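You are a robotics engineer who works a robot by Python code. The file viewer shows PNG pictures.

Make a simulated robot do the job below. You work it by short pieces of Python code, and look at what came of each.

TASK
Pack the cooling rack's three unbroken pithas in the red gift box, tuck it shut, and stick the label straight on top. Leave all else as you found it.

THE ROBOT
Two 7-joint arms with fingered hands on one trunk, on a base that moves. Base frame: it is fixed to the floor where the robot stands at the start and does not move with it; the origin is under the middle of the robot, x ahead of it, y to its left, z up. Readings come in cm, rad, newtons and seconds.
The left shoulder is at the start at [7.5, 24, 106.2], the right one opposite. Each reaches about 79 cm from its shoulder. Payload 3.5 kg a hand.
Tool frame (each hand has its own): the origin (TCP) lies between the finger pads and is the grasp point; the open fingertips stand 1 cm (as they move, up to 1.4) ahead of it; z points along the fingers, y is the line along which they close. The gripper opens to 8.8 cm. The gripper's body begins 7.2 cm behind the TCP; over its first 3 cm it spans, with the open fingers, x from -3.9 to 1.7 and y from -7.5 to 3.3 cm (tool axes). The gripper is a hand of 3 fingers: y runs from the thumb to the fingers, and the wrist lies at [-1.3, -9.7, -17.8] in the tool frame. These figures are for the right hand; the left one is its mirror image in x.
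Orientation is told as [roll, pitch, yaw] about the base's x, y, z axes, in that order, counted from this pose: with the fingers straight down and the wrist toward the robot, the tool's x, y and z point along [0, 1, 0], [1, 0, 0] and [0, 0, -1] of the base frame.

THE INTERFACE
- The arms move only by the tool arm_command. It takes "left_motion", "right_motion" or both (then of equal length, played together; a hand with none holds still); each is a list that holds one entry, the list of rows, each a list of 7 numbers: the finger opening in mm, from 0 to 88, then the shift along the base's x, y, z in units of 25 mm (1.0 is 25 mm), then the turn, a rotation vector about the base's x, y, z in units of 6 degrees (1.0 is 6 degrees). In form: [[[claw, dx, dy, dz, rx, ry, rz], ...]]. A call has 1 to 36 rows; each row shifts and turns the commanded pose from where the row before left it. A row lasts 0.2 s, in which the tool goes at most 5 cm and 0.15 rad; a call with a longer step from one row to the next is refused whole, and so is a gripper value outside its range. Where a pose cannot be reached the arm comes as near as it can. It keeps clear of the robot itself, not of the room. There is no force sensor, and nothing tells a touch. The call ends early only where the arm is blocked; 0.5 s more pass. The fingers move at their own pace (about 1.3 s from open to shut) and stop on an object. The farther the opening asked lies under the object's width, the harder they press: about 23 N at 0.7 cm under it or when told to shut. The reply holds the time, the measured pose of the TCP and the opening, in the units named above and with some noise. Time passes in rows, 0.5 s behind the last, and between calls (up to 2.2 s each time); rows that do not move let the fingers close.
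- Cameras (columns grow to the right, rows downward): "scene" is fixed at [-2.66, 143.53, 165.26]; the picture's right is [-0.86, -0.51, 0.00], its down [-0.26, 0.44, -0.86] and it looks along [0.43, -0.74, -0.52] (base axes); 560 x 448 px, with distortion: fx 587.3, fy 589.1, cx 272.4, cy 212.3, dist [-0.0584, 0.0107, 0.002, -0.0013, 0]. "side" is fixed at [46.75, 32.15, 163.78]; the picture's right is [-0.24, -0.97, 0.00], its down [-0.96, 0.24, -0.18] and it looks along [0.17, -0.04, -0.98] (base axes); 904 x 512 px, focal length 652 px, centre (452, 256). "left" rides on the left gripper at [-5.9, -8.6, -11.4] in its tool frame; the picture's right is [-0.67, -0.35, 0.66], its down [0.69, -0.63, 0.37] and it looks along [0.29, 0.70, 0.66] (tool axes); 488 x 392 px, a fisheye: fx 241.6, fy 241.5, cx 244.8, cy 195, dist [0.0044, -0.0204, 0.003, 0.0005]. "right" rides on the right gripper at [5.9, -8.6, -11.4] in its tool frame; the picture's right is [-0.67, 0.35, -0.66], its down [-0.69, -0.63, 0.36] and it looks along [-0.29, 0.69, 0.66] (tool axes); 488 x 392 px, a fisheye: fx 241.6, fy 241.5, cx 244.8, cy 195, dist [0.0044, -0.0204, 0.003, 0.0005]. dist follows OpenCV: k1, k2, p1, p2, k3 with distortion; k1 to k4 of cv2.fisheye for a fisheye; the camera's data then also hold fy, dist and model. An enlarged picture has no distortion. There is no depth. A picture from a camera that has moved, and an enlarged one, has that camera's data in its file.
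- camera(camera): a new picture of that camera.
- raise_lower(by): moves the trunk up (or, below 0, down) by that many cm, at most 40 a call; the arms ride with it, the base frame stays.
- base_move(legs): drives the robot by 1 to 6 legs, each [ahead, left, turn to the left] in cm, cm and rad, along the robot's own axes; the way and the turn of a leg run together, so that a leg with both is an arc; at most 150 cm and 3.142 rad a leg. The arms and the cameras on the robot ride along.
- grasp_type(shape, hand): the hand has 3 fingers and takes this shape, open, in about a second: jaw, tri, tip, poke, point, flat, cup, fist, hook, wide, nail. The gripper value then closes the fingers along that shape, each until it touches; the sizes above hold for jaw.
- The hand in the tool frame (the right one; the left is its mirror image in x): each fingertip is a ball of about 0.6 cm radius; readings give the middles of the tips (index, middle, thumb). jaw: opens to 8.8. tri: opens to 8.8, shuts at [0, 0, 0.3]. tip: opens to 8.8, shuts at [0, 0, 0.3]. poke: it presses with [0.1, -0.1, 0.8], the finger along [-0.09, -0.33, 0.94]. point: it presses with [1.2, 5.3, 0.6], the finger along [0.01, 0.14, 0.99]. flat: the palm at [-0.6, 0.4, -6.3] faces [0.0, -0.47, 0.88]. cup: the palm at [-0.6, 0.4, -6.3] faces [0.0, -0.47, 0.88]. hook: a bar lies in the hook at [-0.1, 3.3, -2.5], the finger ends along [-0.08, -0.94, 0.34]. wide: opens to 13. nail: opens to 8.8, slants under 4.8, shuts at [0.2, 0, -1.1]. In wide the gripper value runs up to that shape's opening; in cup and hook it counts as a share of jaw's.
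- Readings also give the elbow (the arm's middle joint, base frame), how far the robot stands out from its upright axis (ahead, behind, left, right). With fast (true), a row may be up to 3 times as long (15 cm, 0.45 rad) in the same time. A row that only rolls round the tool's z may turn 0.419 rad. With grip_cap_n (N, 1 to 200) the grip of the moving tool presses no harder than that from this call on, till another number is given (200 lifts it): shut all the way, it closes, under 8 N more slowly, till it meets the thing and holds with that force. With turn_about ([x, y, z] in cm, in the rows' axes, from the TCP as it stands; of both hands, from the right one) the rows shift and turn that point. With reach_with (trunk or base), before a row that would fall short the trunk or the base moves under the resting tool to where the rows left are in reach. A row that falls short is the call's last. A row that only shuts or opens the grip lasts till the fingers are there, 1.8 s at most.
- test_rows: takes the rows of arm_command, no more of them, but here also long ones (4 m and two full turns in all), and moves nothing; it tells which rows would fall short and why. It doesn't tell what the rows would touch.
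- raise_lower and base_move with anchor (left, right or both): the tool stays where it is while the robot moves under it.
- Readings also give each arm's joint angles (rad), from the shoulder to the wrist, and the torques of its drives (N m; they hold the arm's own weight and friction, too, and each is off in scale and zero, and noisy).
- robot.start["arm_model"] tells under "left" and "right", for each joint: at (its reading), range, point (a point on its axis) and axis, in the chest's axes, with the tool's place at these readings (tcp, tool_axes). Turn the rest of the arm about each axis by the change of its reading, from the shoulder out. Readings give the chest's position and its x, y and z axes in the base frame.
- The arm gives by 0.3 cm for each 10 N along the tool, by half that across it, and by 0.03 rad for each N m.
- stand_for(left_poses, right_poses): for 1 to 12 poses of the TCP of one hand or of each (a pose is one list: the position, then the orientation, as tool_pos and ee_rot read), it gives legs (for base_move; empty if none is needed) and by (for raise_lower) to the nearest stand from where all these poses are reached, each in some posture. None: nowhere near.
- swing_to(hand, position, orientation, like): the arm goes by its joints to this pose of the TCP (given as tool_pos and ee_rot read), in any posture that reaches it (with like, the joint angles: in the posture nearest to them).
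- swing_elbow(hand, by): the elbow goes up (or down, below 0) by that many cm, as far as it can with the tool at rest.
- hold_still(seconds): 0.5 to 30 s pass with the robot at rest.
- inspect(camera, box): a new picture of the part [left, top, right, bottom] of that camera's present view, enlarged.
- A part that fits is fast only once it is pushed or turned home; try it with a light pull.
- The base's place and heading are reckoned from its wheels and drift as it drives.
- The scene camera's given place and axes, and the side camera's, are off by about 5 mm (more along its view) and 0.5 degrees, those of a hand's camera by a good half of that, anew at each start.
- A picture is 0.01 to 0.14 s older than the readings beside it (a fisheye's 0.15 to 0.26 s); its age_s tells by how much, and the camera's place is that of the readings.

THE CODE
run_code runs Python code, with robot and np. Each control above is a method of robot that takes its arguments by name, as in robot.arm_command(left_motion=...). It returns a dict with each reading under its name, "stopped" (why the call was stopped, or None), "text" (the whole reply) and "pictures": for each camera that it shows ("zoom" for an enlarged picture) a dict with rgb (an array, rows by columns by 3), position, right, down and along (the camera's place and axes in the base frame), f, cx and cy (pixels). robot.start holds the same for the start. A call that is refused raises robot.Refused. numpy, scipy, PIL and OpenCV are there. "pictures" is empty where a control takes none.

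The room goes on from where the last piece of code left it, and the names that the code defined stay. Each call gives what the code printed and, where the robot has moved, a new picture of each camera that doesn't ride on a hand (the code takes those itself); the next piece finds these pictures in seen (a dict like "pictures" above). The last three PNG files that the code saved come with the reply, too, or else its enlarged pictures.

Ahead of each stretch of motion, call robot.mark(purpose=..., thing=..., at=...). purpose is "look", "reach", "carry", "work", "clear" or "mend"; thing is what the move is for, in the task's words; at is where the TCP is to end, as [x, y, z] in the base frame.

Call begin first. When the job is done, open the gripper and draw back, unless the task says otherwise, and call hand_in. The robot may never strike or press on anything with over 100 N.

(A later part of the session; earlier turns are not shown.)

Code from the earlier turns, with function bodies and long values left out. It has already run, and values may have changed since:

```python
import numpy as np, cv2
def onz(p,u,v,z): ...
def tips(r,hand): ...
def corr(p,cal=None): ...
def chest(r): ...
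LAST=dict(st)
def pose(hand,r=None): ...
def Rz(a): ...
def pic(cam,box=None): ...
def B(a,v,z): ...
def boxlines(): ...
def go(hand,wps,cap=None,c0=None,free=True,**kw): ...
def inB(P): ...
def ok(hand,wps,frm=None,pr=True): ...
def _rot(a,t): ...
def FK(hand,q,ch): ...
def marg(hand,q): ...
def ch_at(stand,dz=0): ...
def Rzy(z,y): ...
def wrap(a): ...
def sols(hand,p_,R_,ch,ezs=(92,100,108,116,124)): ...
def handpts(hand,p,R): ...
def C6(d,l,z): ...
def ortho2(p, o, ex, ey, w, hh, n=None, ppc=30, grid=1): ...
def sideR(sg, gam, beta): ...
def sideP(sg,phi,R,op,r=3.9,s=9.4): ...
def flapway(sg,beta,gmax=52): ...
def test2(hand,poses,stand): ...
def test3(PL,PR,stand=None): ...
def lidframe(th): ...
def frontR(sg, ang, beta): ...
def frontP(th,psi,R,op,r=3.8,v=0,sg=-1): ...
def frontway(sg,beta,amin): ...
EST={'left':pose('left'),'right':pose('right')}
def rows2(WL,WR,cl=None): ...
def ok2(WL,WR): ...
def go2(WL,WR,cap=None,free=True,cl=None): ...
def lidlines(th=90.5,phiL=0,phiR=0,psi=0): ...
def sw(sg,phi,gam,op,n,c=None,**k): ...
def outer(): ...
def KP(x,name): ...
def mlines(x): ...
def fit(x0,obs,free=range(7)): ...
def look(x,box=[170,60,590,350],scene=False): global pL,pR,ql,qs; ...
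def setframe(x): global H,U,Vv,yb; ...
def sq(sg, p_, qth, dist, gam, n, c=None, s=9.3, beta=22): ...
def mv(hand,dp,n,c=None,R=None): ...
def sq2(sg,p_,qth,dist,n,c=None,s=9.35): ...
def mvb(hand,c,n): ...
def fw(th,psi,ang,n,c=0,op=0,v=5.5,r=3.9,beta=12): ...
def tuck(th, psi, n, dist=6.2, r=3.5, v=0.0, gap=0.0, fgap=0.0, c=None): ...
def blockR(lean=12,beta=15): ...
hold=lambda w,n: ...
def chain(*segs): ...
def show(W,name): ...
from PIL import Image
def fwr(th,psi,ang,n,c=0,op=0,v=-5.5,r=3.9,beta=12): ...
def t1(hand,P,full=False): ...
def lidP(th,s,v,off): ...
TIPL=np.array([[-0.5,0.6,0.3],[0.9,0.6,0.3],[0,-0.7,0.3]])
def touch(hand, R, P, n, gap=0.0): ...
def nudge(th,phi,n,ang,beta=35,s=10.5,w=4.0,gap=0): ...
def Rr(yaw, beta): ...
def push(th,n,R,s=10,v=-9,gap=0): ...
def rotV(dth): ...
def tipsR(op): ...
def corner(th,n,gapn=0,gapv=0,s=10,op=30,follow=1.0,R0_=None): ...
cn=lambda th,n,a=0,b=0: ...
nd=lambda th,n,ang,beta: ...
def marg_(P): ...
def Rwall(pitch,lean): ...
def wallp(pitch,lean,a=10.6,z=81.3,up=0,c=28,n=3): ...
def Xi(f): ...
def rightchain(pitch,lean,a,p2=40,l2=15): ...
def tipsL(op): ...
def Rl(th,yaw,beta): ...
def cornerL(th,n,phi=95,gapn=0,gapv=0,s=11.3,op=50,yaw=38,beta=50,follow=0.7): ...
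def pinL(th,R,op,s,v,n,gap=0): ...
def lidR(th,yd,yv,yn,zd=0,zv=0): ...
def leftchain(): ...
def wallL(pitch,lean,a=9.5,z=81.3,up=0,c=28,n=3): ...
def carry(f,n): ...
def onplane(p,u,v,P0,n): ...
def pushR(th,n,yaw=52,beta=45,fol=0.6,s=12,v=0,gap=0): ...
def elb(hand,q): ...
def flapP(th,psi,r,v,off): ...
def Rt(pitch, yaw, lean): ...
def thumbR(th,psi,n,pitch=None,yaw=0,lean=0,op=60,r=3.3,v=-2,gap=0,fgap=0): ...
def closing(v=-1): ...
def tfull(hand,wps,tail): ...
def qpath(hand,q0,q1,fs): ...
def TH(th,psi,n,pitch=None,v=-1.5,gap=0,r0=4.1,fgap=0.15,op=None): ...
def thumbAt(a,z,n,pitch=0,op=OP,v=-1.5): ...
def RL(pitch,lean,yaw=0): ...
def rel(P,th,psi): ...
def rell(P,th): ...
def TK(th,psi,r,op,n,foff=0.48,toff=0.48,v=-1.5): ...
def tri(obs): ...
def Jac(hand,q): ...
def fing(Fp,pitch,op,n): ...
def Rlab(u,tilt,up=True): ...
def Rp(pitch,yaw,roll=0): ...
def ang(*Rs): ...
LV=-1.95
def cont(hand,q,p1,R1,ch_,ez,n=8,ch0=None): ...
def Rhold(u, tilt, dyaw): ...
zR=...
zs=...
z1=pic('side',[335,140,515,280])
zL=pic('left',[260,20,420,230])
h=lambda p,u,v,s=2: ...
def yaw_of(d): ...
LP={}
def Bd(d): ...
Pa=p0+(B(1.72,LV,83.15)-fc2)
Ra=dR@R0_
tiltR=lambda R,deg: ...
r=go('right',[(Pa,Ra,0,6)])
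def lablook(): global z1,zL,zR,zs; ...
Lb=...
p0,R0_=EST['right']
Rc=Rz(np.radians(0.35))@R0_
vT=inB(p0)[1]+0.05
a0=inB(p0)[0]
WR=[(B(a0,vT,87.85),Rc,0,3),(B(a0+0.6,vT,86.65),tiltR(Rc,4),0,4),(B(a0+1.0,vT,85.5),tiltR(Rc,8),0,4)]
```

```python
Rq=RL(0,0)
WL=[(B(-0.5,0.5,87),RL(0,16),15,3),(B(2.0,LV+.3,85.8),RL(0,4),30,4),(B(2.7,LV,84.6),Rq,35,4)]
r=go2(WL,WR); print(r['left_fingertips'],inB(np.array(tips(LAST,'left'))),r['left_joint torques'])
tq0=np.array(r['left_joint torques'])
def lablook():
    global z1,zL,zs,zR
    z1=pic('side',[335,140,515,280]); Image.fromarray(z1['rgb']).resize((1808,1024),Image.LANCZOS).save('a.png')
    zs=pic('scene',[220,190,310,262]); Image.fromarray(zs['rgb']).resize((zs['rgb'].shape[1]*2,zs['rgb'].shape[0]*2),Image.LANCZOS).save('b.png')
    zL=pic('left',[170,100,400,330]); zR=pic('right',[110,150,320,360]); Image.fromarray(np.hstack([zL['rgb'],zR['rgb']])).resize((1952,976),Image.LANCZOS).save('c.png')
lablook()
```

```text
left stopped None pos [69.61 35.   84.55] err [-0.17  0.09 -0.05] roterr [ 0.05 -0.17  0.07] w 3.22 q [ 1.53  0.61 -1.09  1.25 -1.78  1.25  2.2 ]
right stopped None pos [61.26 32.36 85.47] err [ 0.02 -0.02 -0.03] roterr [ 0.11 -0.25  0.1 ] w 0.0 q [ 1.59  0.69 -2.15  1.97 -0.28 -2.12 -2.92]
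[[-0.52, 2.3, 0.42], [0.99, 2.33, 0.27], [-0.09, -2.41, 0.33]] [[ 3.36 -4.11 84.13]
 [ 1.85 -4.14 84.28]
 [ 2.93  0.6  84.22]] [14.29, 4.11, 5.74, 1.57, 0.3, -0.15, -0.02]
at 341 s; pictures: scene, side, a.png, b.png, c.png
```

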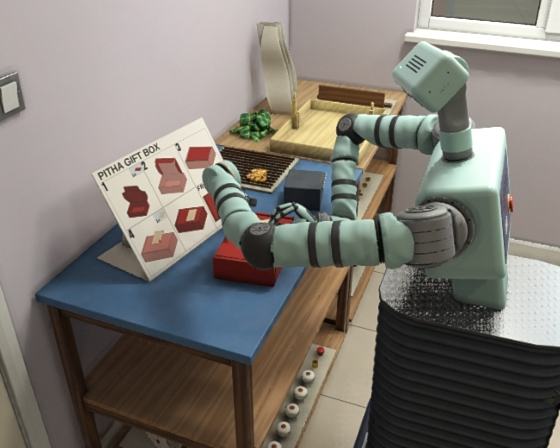

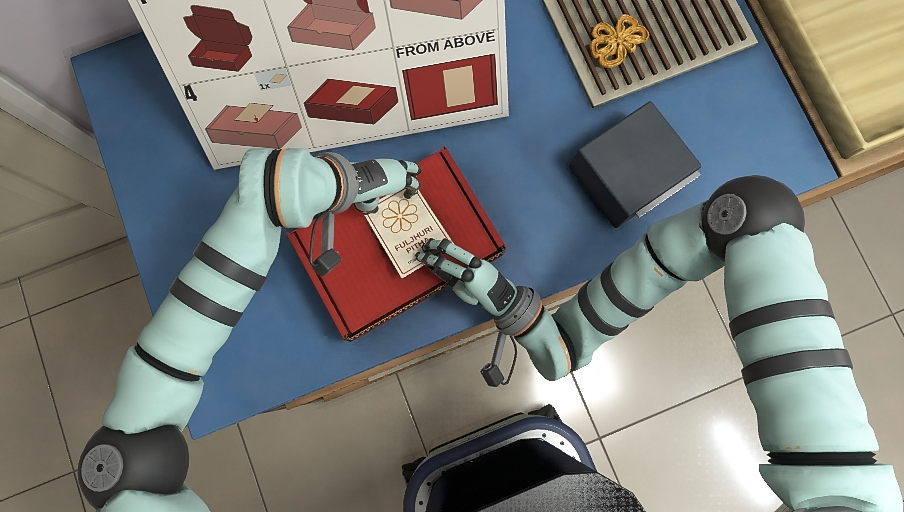

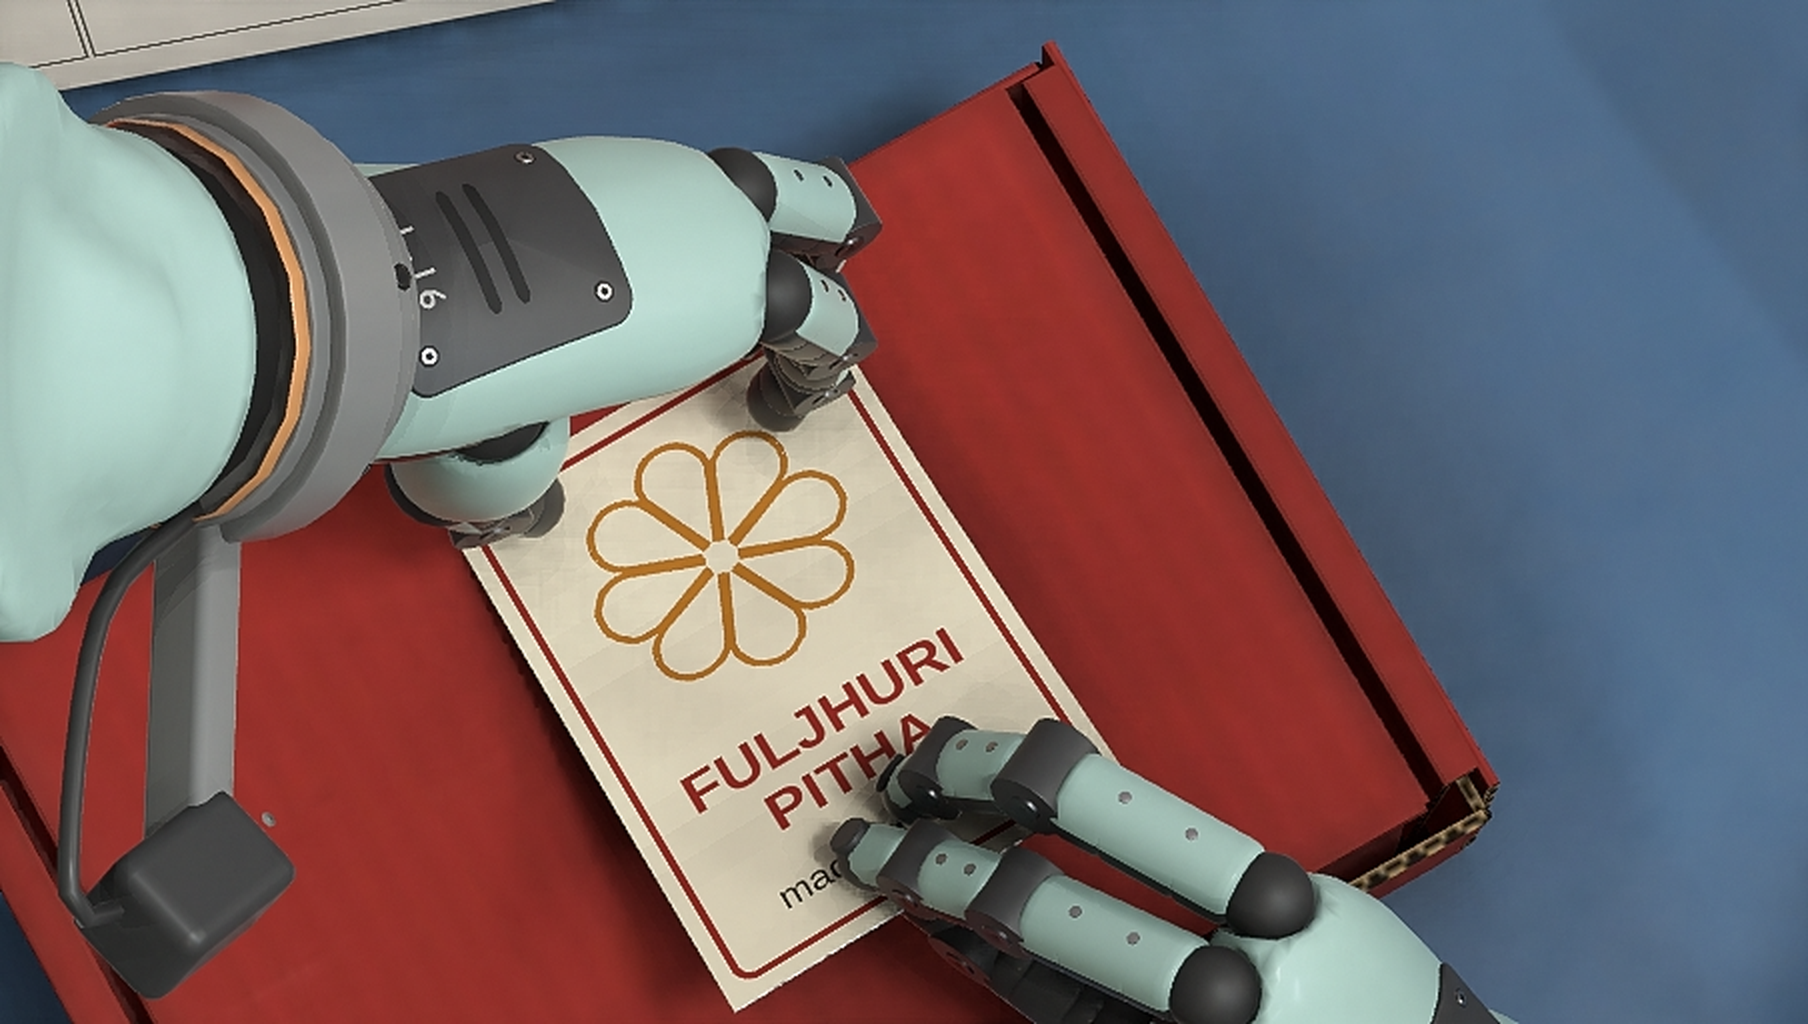

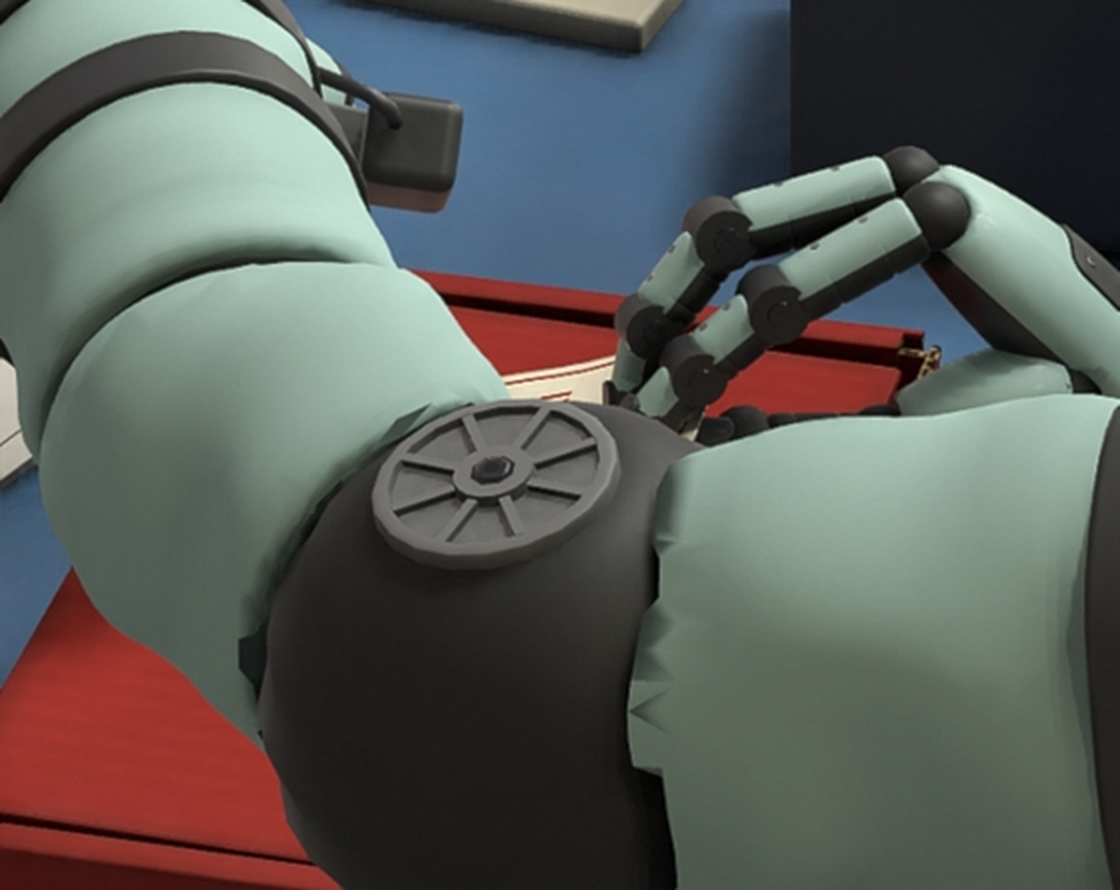

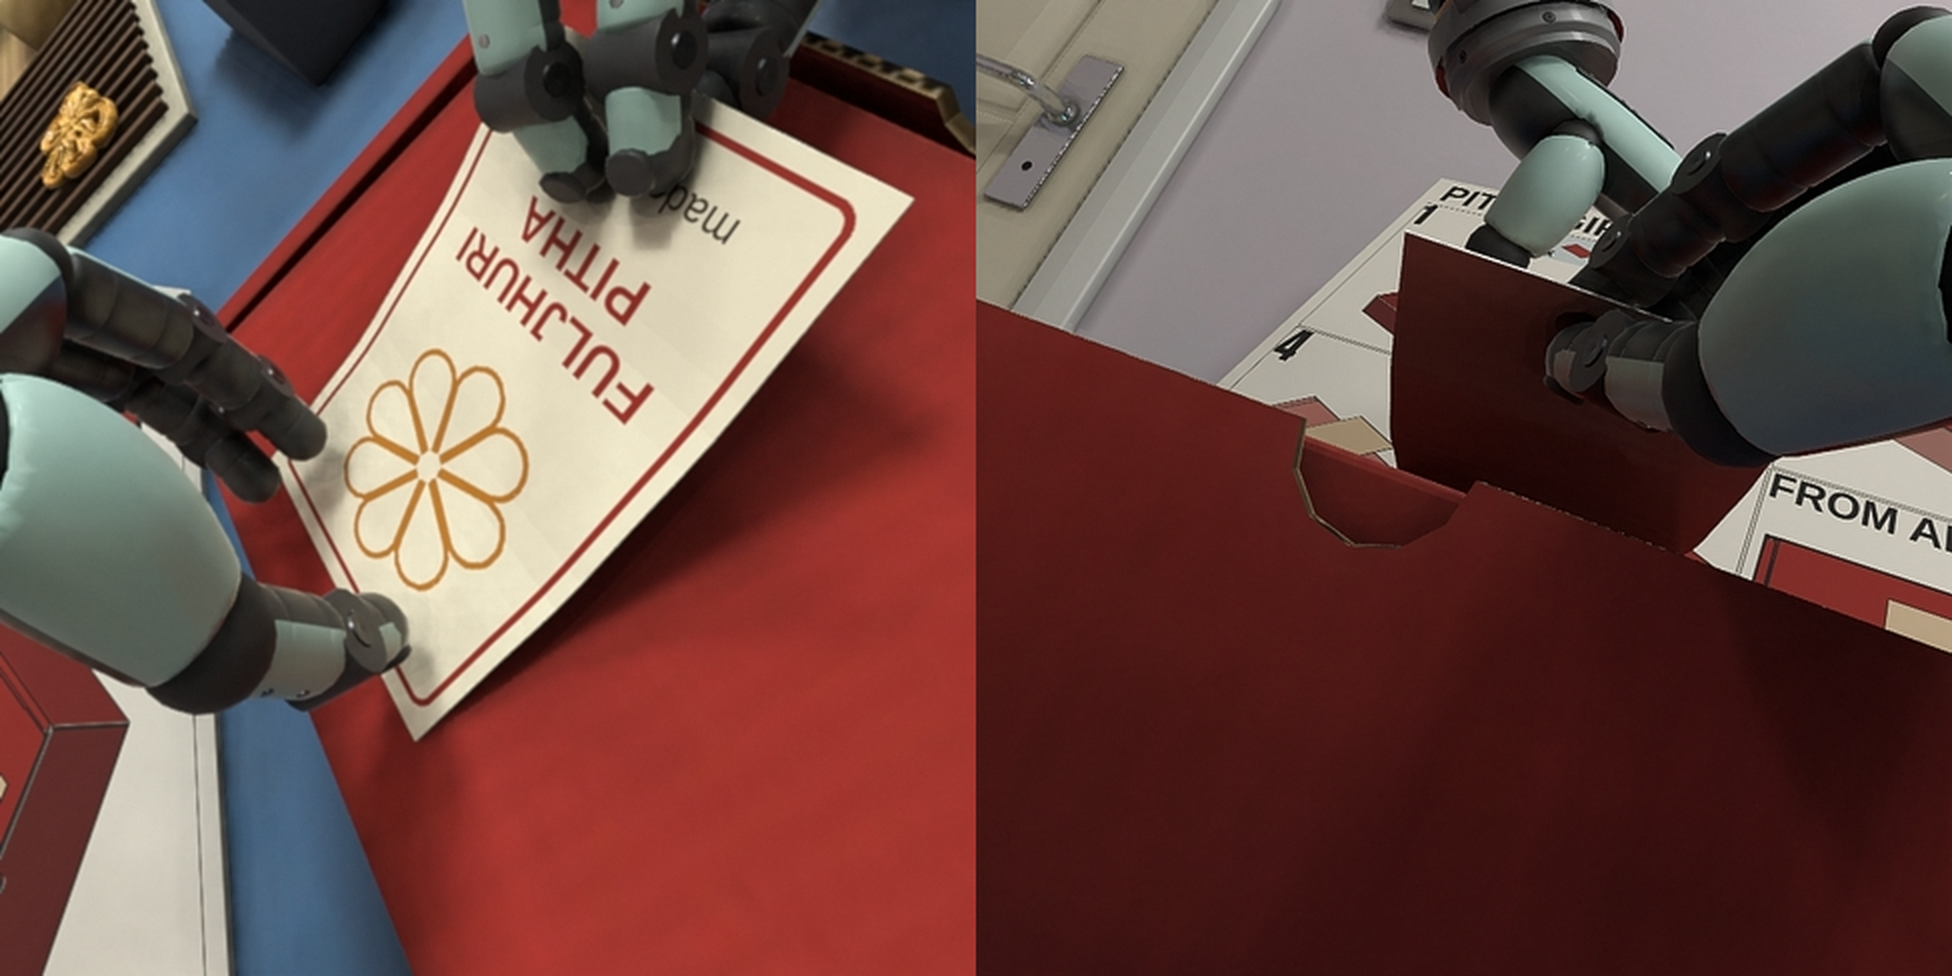

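```python
f3=lambda p,u,v,z,s=2: inB(np.r_[np.array(onz(corr(p),u/s,v/s,z))[:2],z])
for z_ in (82.45,82.6): print('fL',f3(zL,415,741,z_),'right edge',f3(zL,275,456,z_))
print('nL',inB(tri([h(z1,736,1012),h(zL,915,198),h(zR,1406-976,232)])[0]))
print('flower',inB(tri([h(z1,722,556),h(zL,429,467)])[0]))
print('side: left edge',f3(z1,463,550,82.65),'right edge',f3(z1,858,366,82.7),'far edge',f3(z1,620,405,82.6),f3(z1,570,440,82.6))
```

```text
fL [ 1.66  1.88 82.45] right edge [ 1.64 -5.72 82.45]
fL [ 1.74  1.94 82.6 ] right edge [ 1.72 -5.58 82.6 ]
nL [12.63  1.78 85.77]
flower [ 5.03 -1.98 83.  ]
side: left edge [ 2.62  1.88 82.65] right edge [ 3.18 -5.74 82.7 ] far edge [ 1.68 -1.77 82.6 ] [ 1.8 -0.7 82.6]
at 341 s; pictures: none, as the robot has not moved
```

```python
Pp=B(2.95,LV,83.15)
robot.mark(purpose='work',thing='label',at=[float(x) for x in Pp])
r=go('left',[(B(2.95,LV,83.7),Rq,35,2),(Pp,Rq,35,3)],free=False)
def fz(r,tq0):
    q=np.array(r['left_joint angles']); pp,RR,P,A=FK('left',q,chest(r)); J=np.cross(A,pp-P)/100
    dt=np.array(r['left_joint torques'])-tq0
    return np.linalg.lstsq(J,dt,rcond=None)[0]
print(r['left_fingertips'],inB(np.array(tips(LAST,'left'))),r['left_joint torques'],fz(r,tq0))
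lablook()
```

```text
left stopped None pos [69.63 34.89 83.49] err [0.09 0.05 0.34] roterr [ 0.08 -0.28  0.07] w 3.62 q [ 1.51  0.61 -1.09  1.25 -1.79  1.23  2.2 ]
[[-0.54, 2.37, 0.33], [0.96, 2.31, 0.35], [0.04, -2.4, 0.2]] [[ 3.39 -4.29 83.16]
 [ 1.89 -4.23 83.14]
 [ 2.81  0.48 83.29]] [11.17, 2.7, 2.4, 0.71, -0.09, 0.33, -0.03] [ 1.02 -1.56 -8.13]
at 342 s; pictures: scene, side, a.png, b.png, c.png
```

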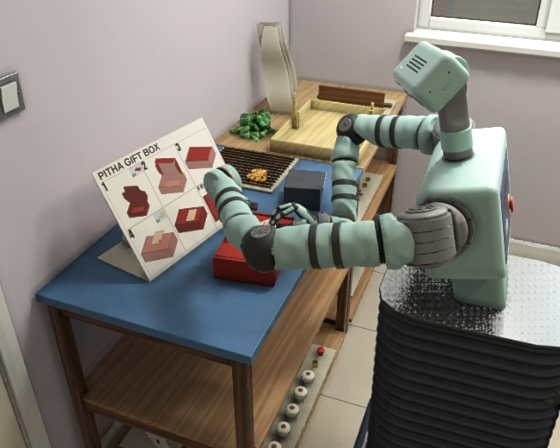

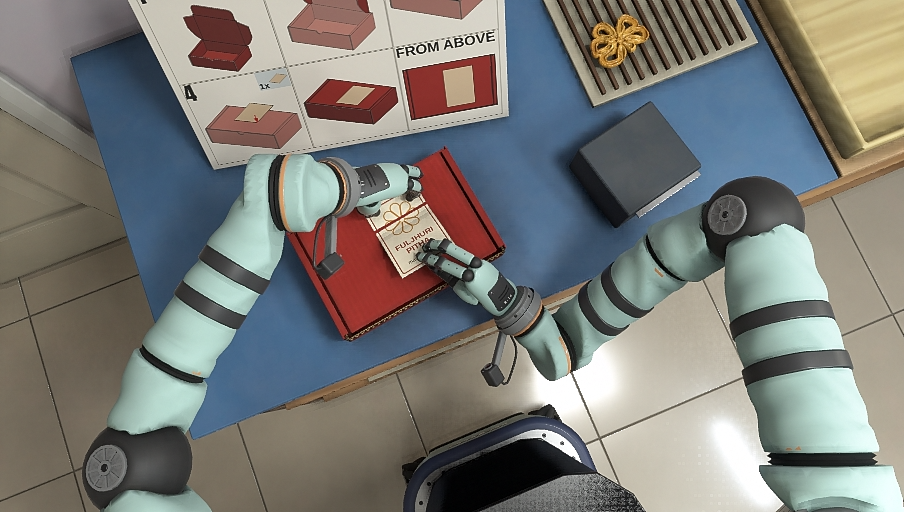

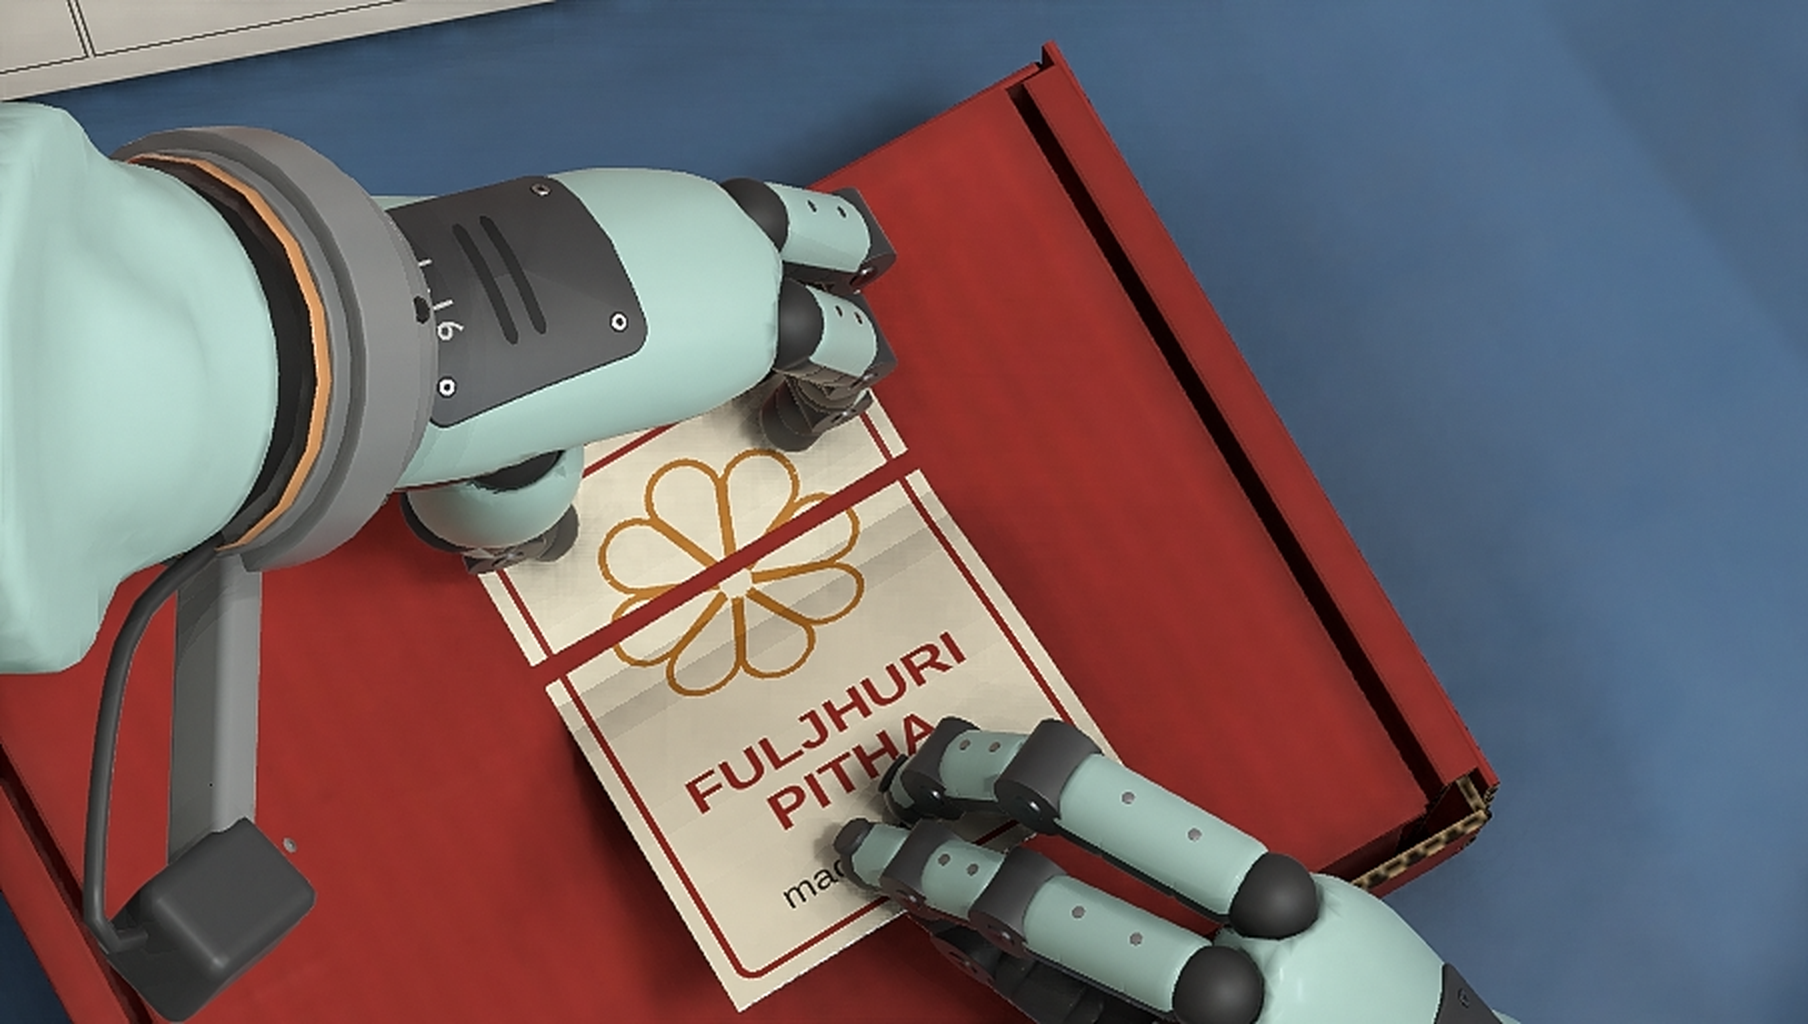

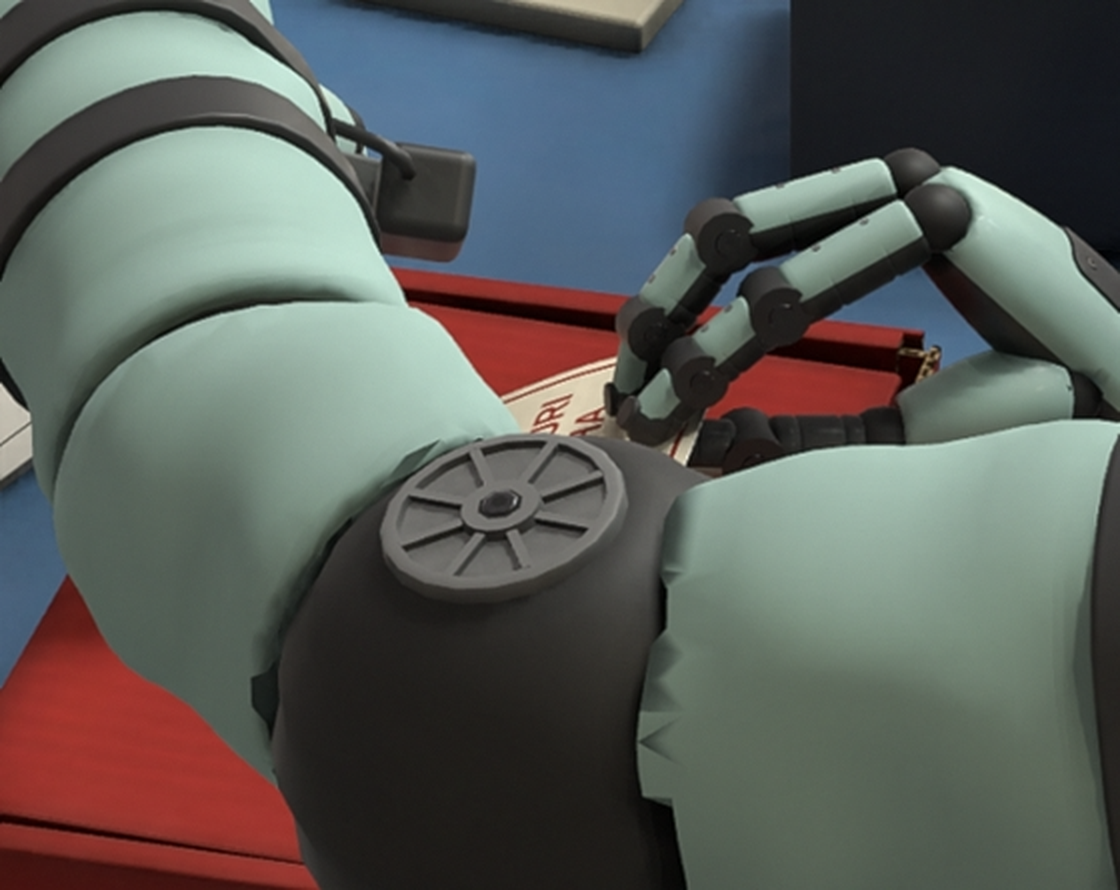

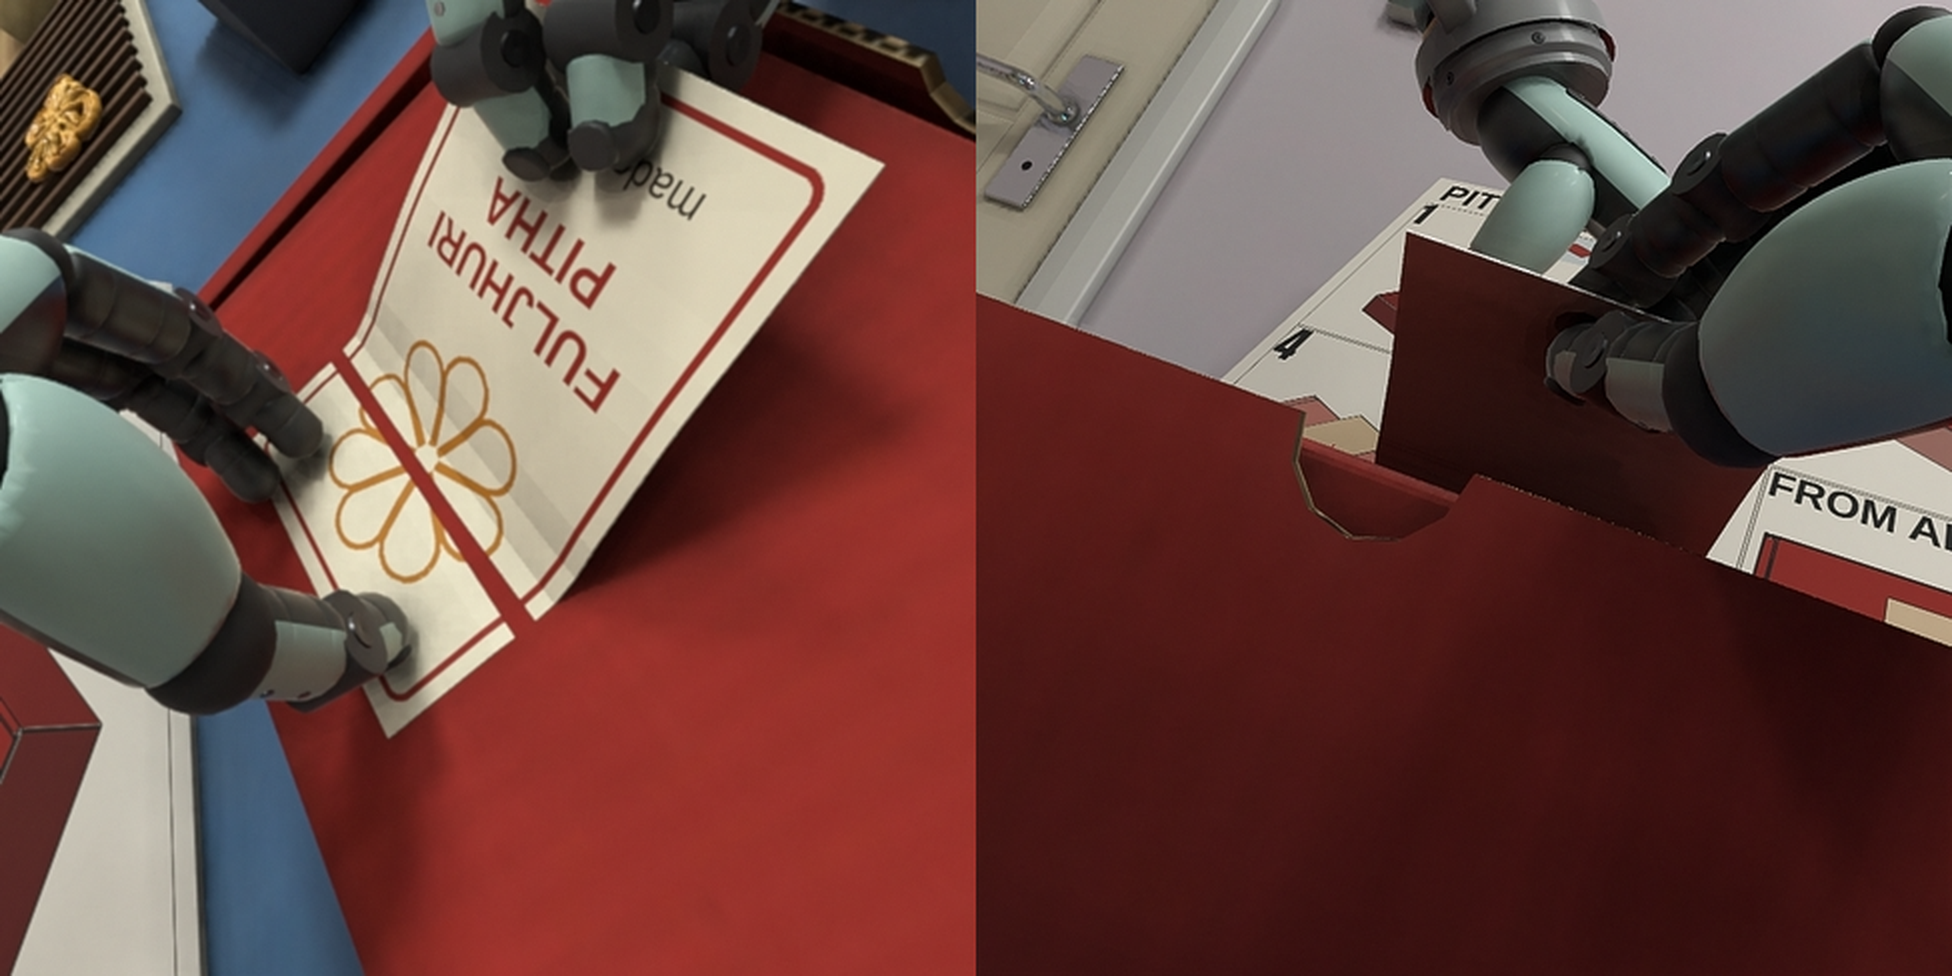

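```python
p0,R0_=EST['right']; b0=inB(p0); print(b0)
Pend=B(21,b0[1]-3,88)
WR=[(p0,R0_,12,2),(B(b0[0]+1.6,b0[1],b0[2]-0.15),R0_,14,3),(B(b0[0]+4,b0[1]-.3,b0[2]),R0_,18,3),(Pend,Rz(np.radians(8))@R0_,40,4)]
if ok('right',WR):
    robot.mark(purpose='clear',thing='label',at=[float(x) for x in Pend])
    r=go('right',WR); lablook()
```

```text
[11.6  -2.04 85.49]
(12, np.float64(2.19), np.float64(0.048)) every row is in reach
right stopped None pos [53.1  26.88 87.89] err [ 0.06 -0.03 -0.11] roterr [-0.1  -0.06 -0.22] w 3.82 q [ 1.63  0.85 -2.35  2.29 -0.45 -2.25 -2.9 ]
at 347 s; pictures: scene, side, a.png, b.png, c.png
```

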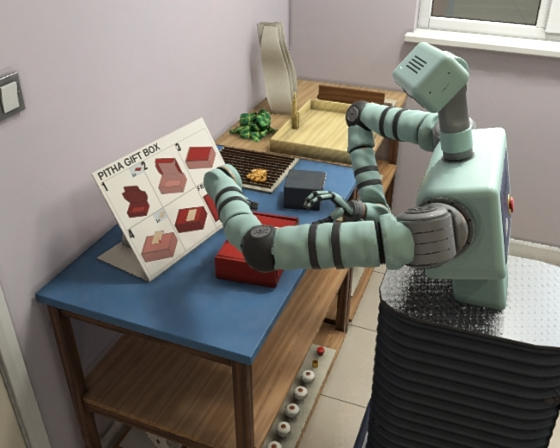

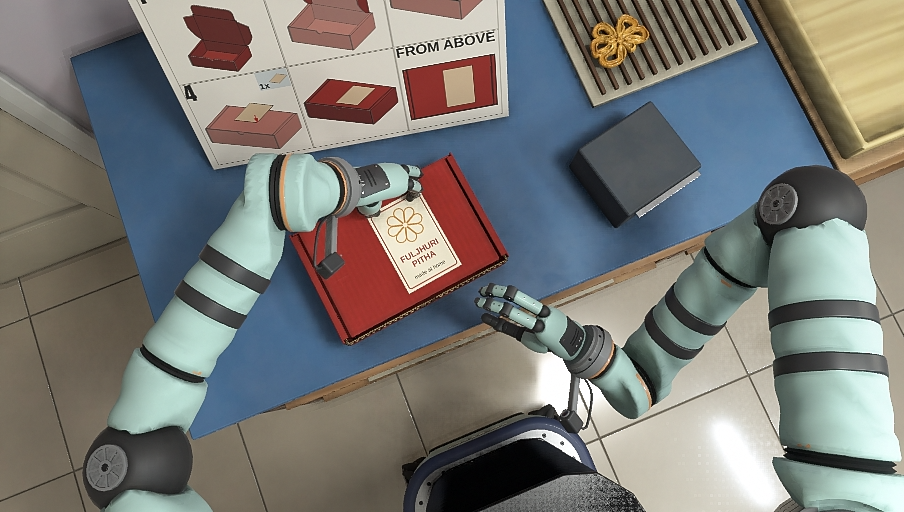

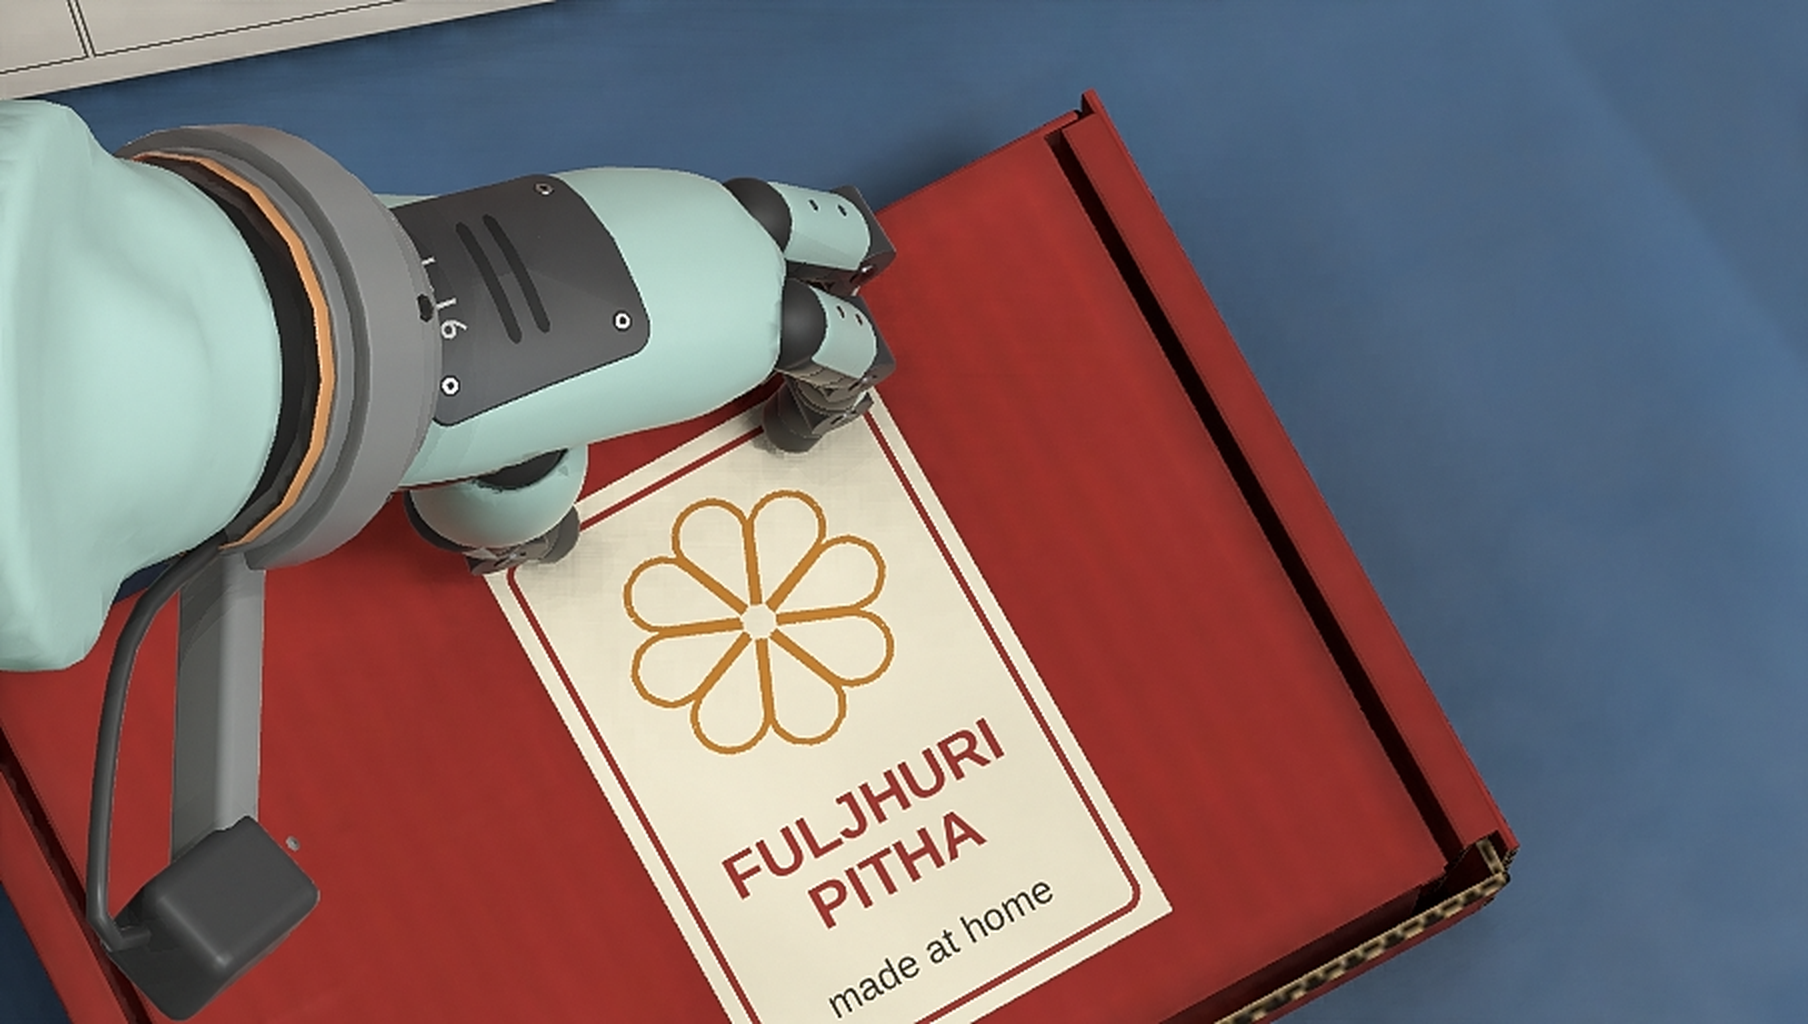

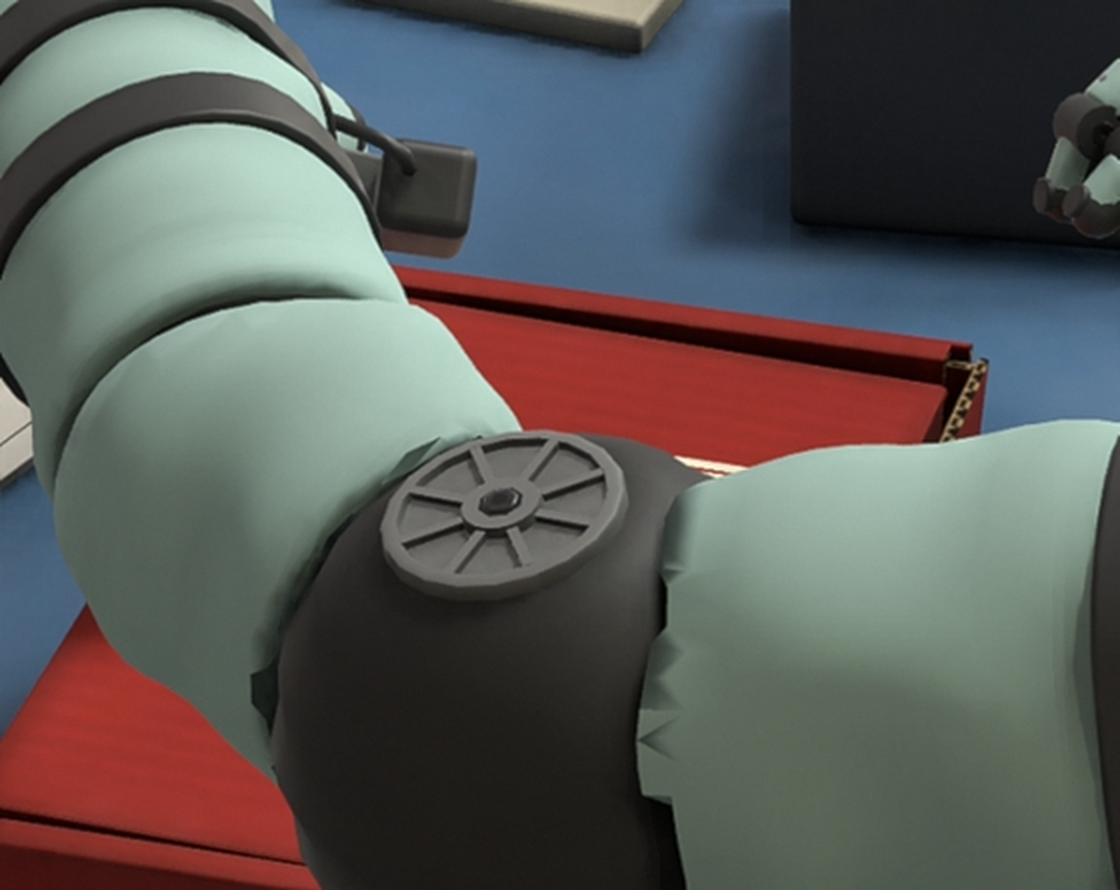

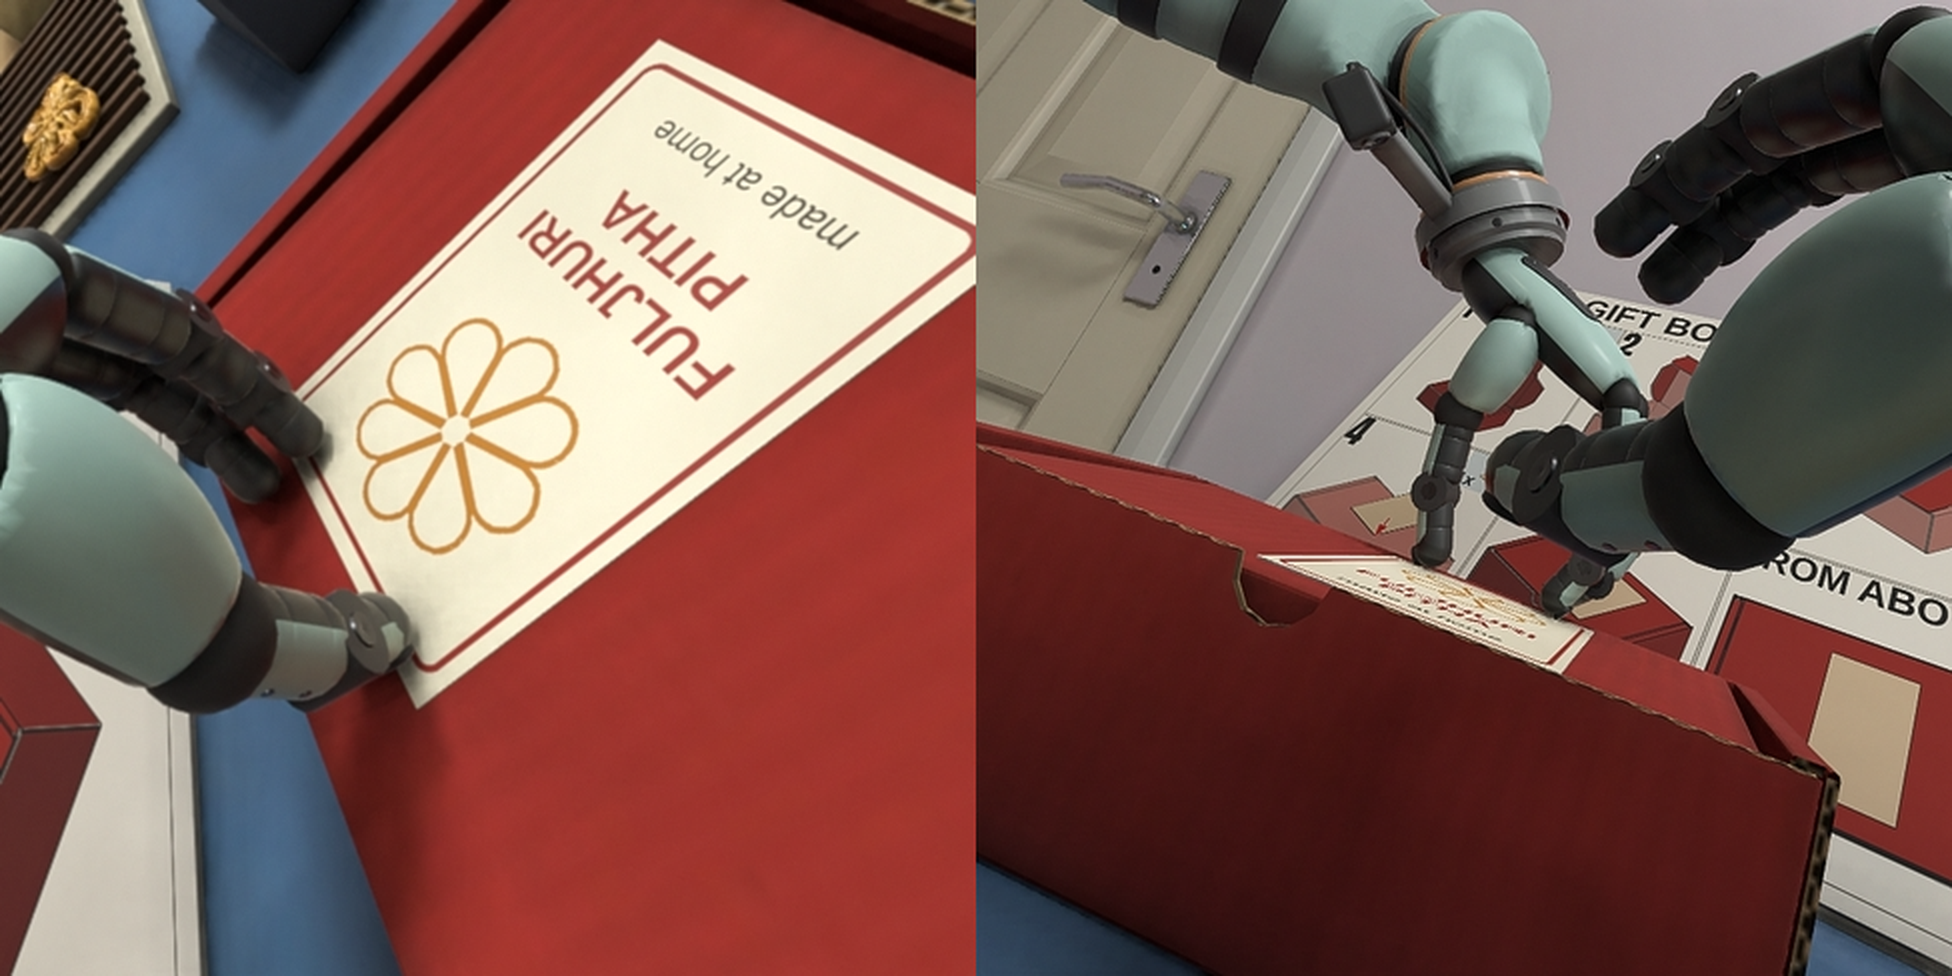

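```python
z1=pic('side',[345,140,525,310]); Image.fromarray(z1['rgb']).resize((1808,1024),Image.LANCZOS).save('a.png')
z2=pic('side',[300,250,450,355]); Image.fromarray(z2['rgb']).resize((1808,1024),Image.LANCZOS).save('b.png')
zs=pic('scene',[205,205,315,293]); Image.fromarray(zs['rgb']).resize((zs['rgb'].shape[1]*2,zs['rgb'].shape[0]*2),Image.LANCZOS).save('c.png')
r=robot.camera(camera='left'); print([k for k in r.keys()]); print(r.get('left_tool_pos'),LAST['left_tool_pos'],fz(LAST,tq0))
```

```text
['stopped', 'text', 'taken', 'pictures']
None [69.6, 34.85, 83.52] [ 0.44 -0.1  -7.65]
at 347 s; pictures: a.png, b.png, c.png
```

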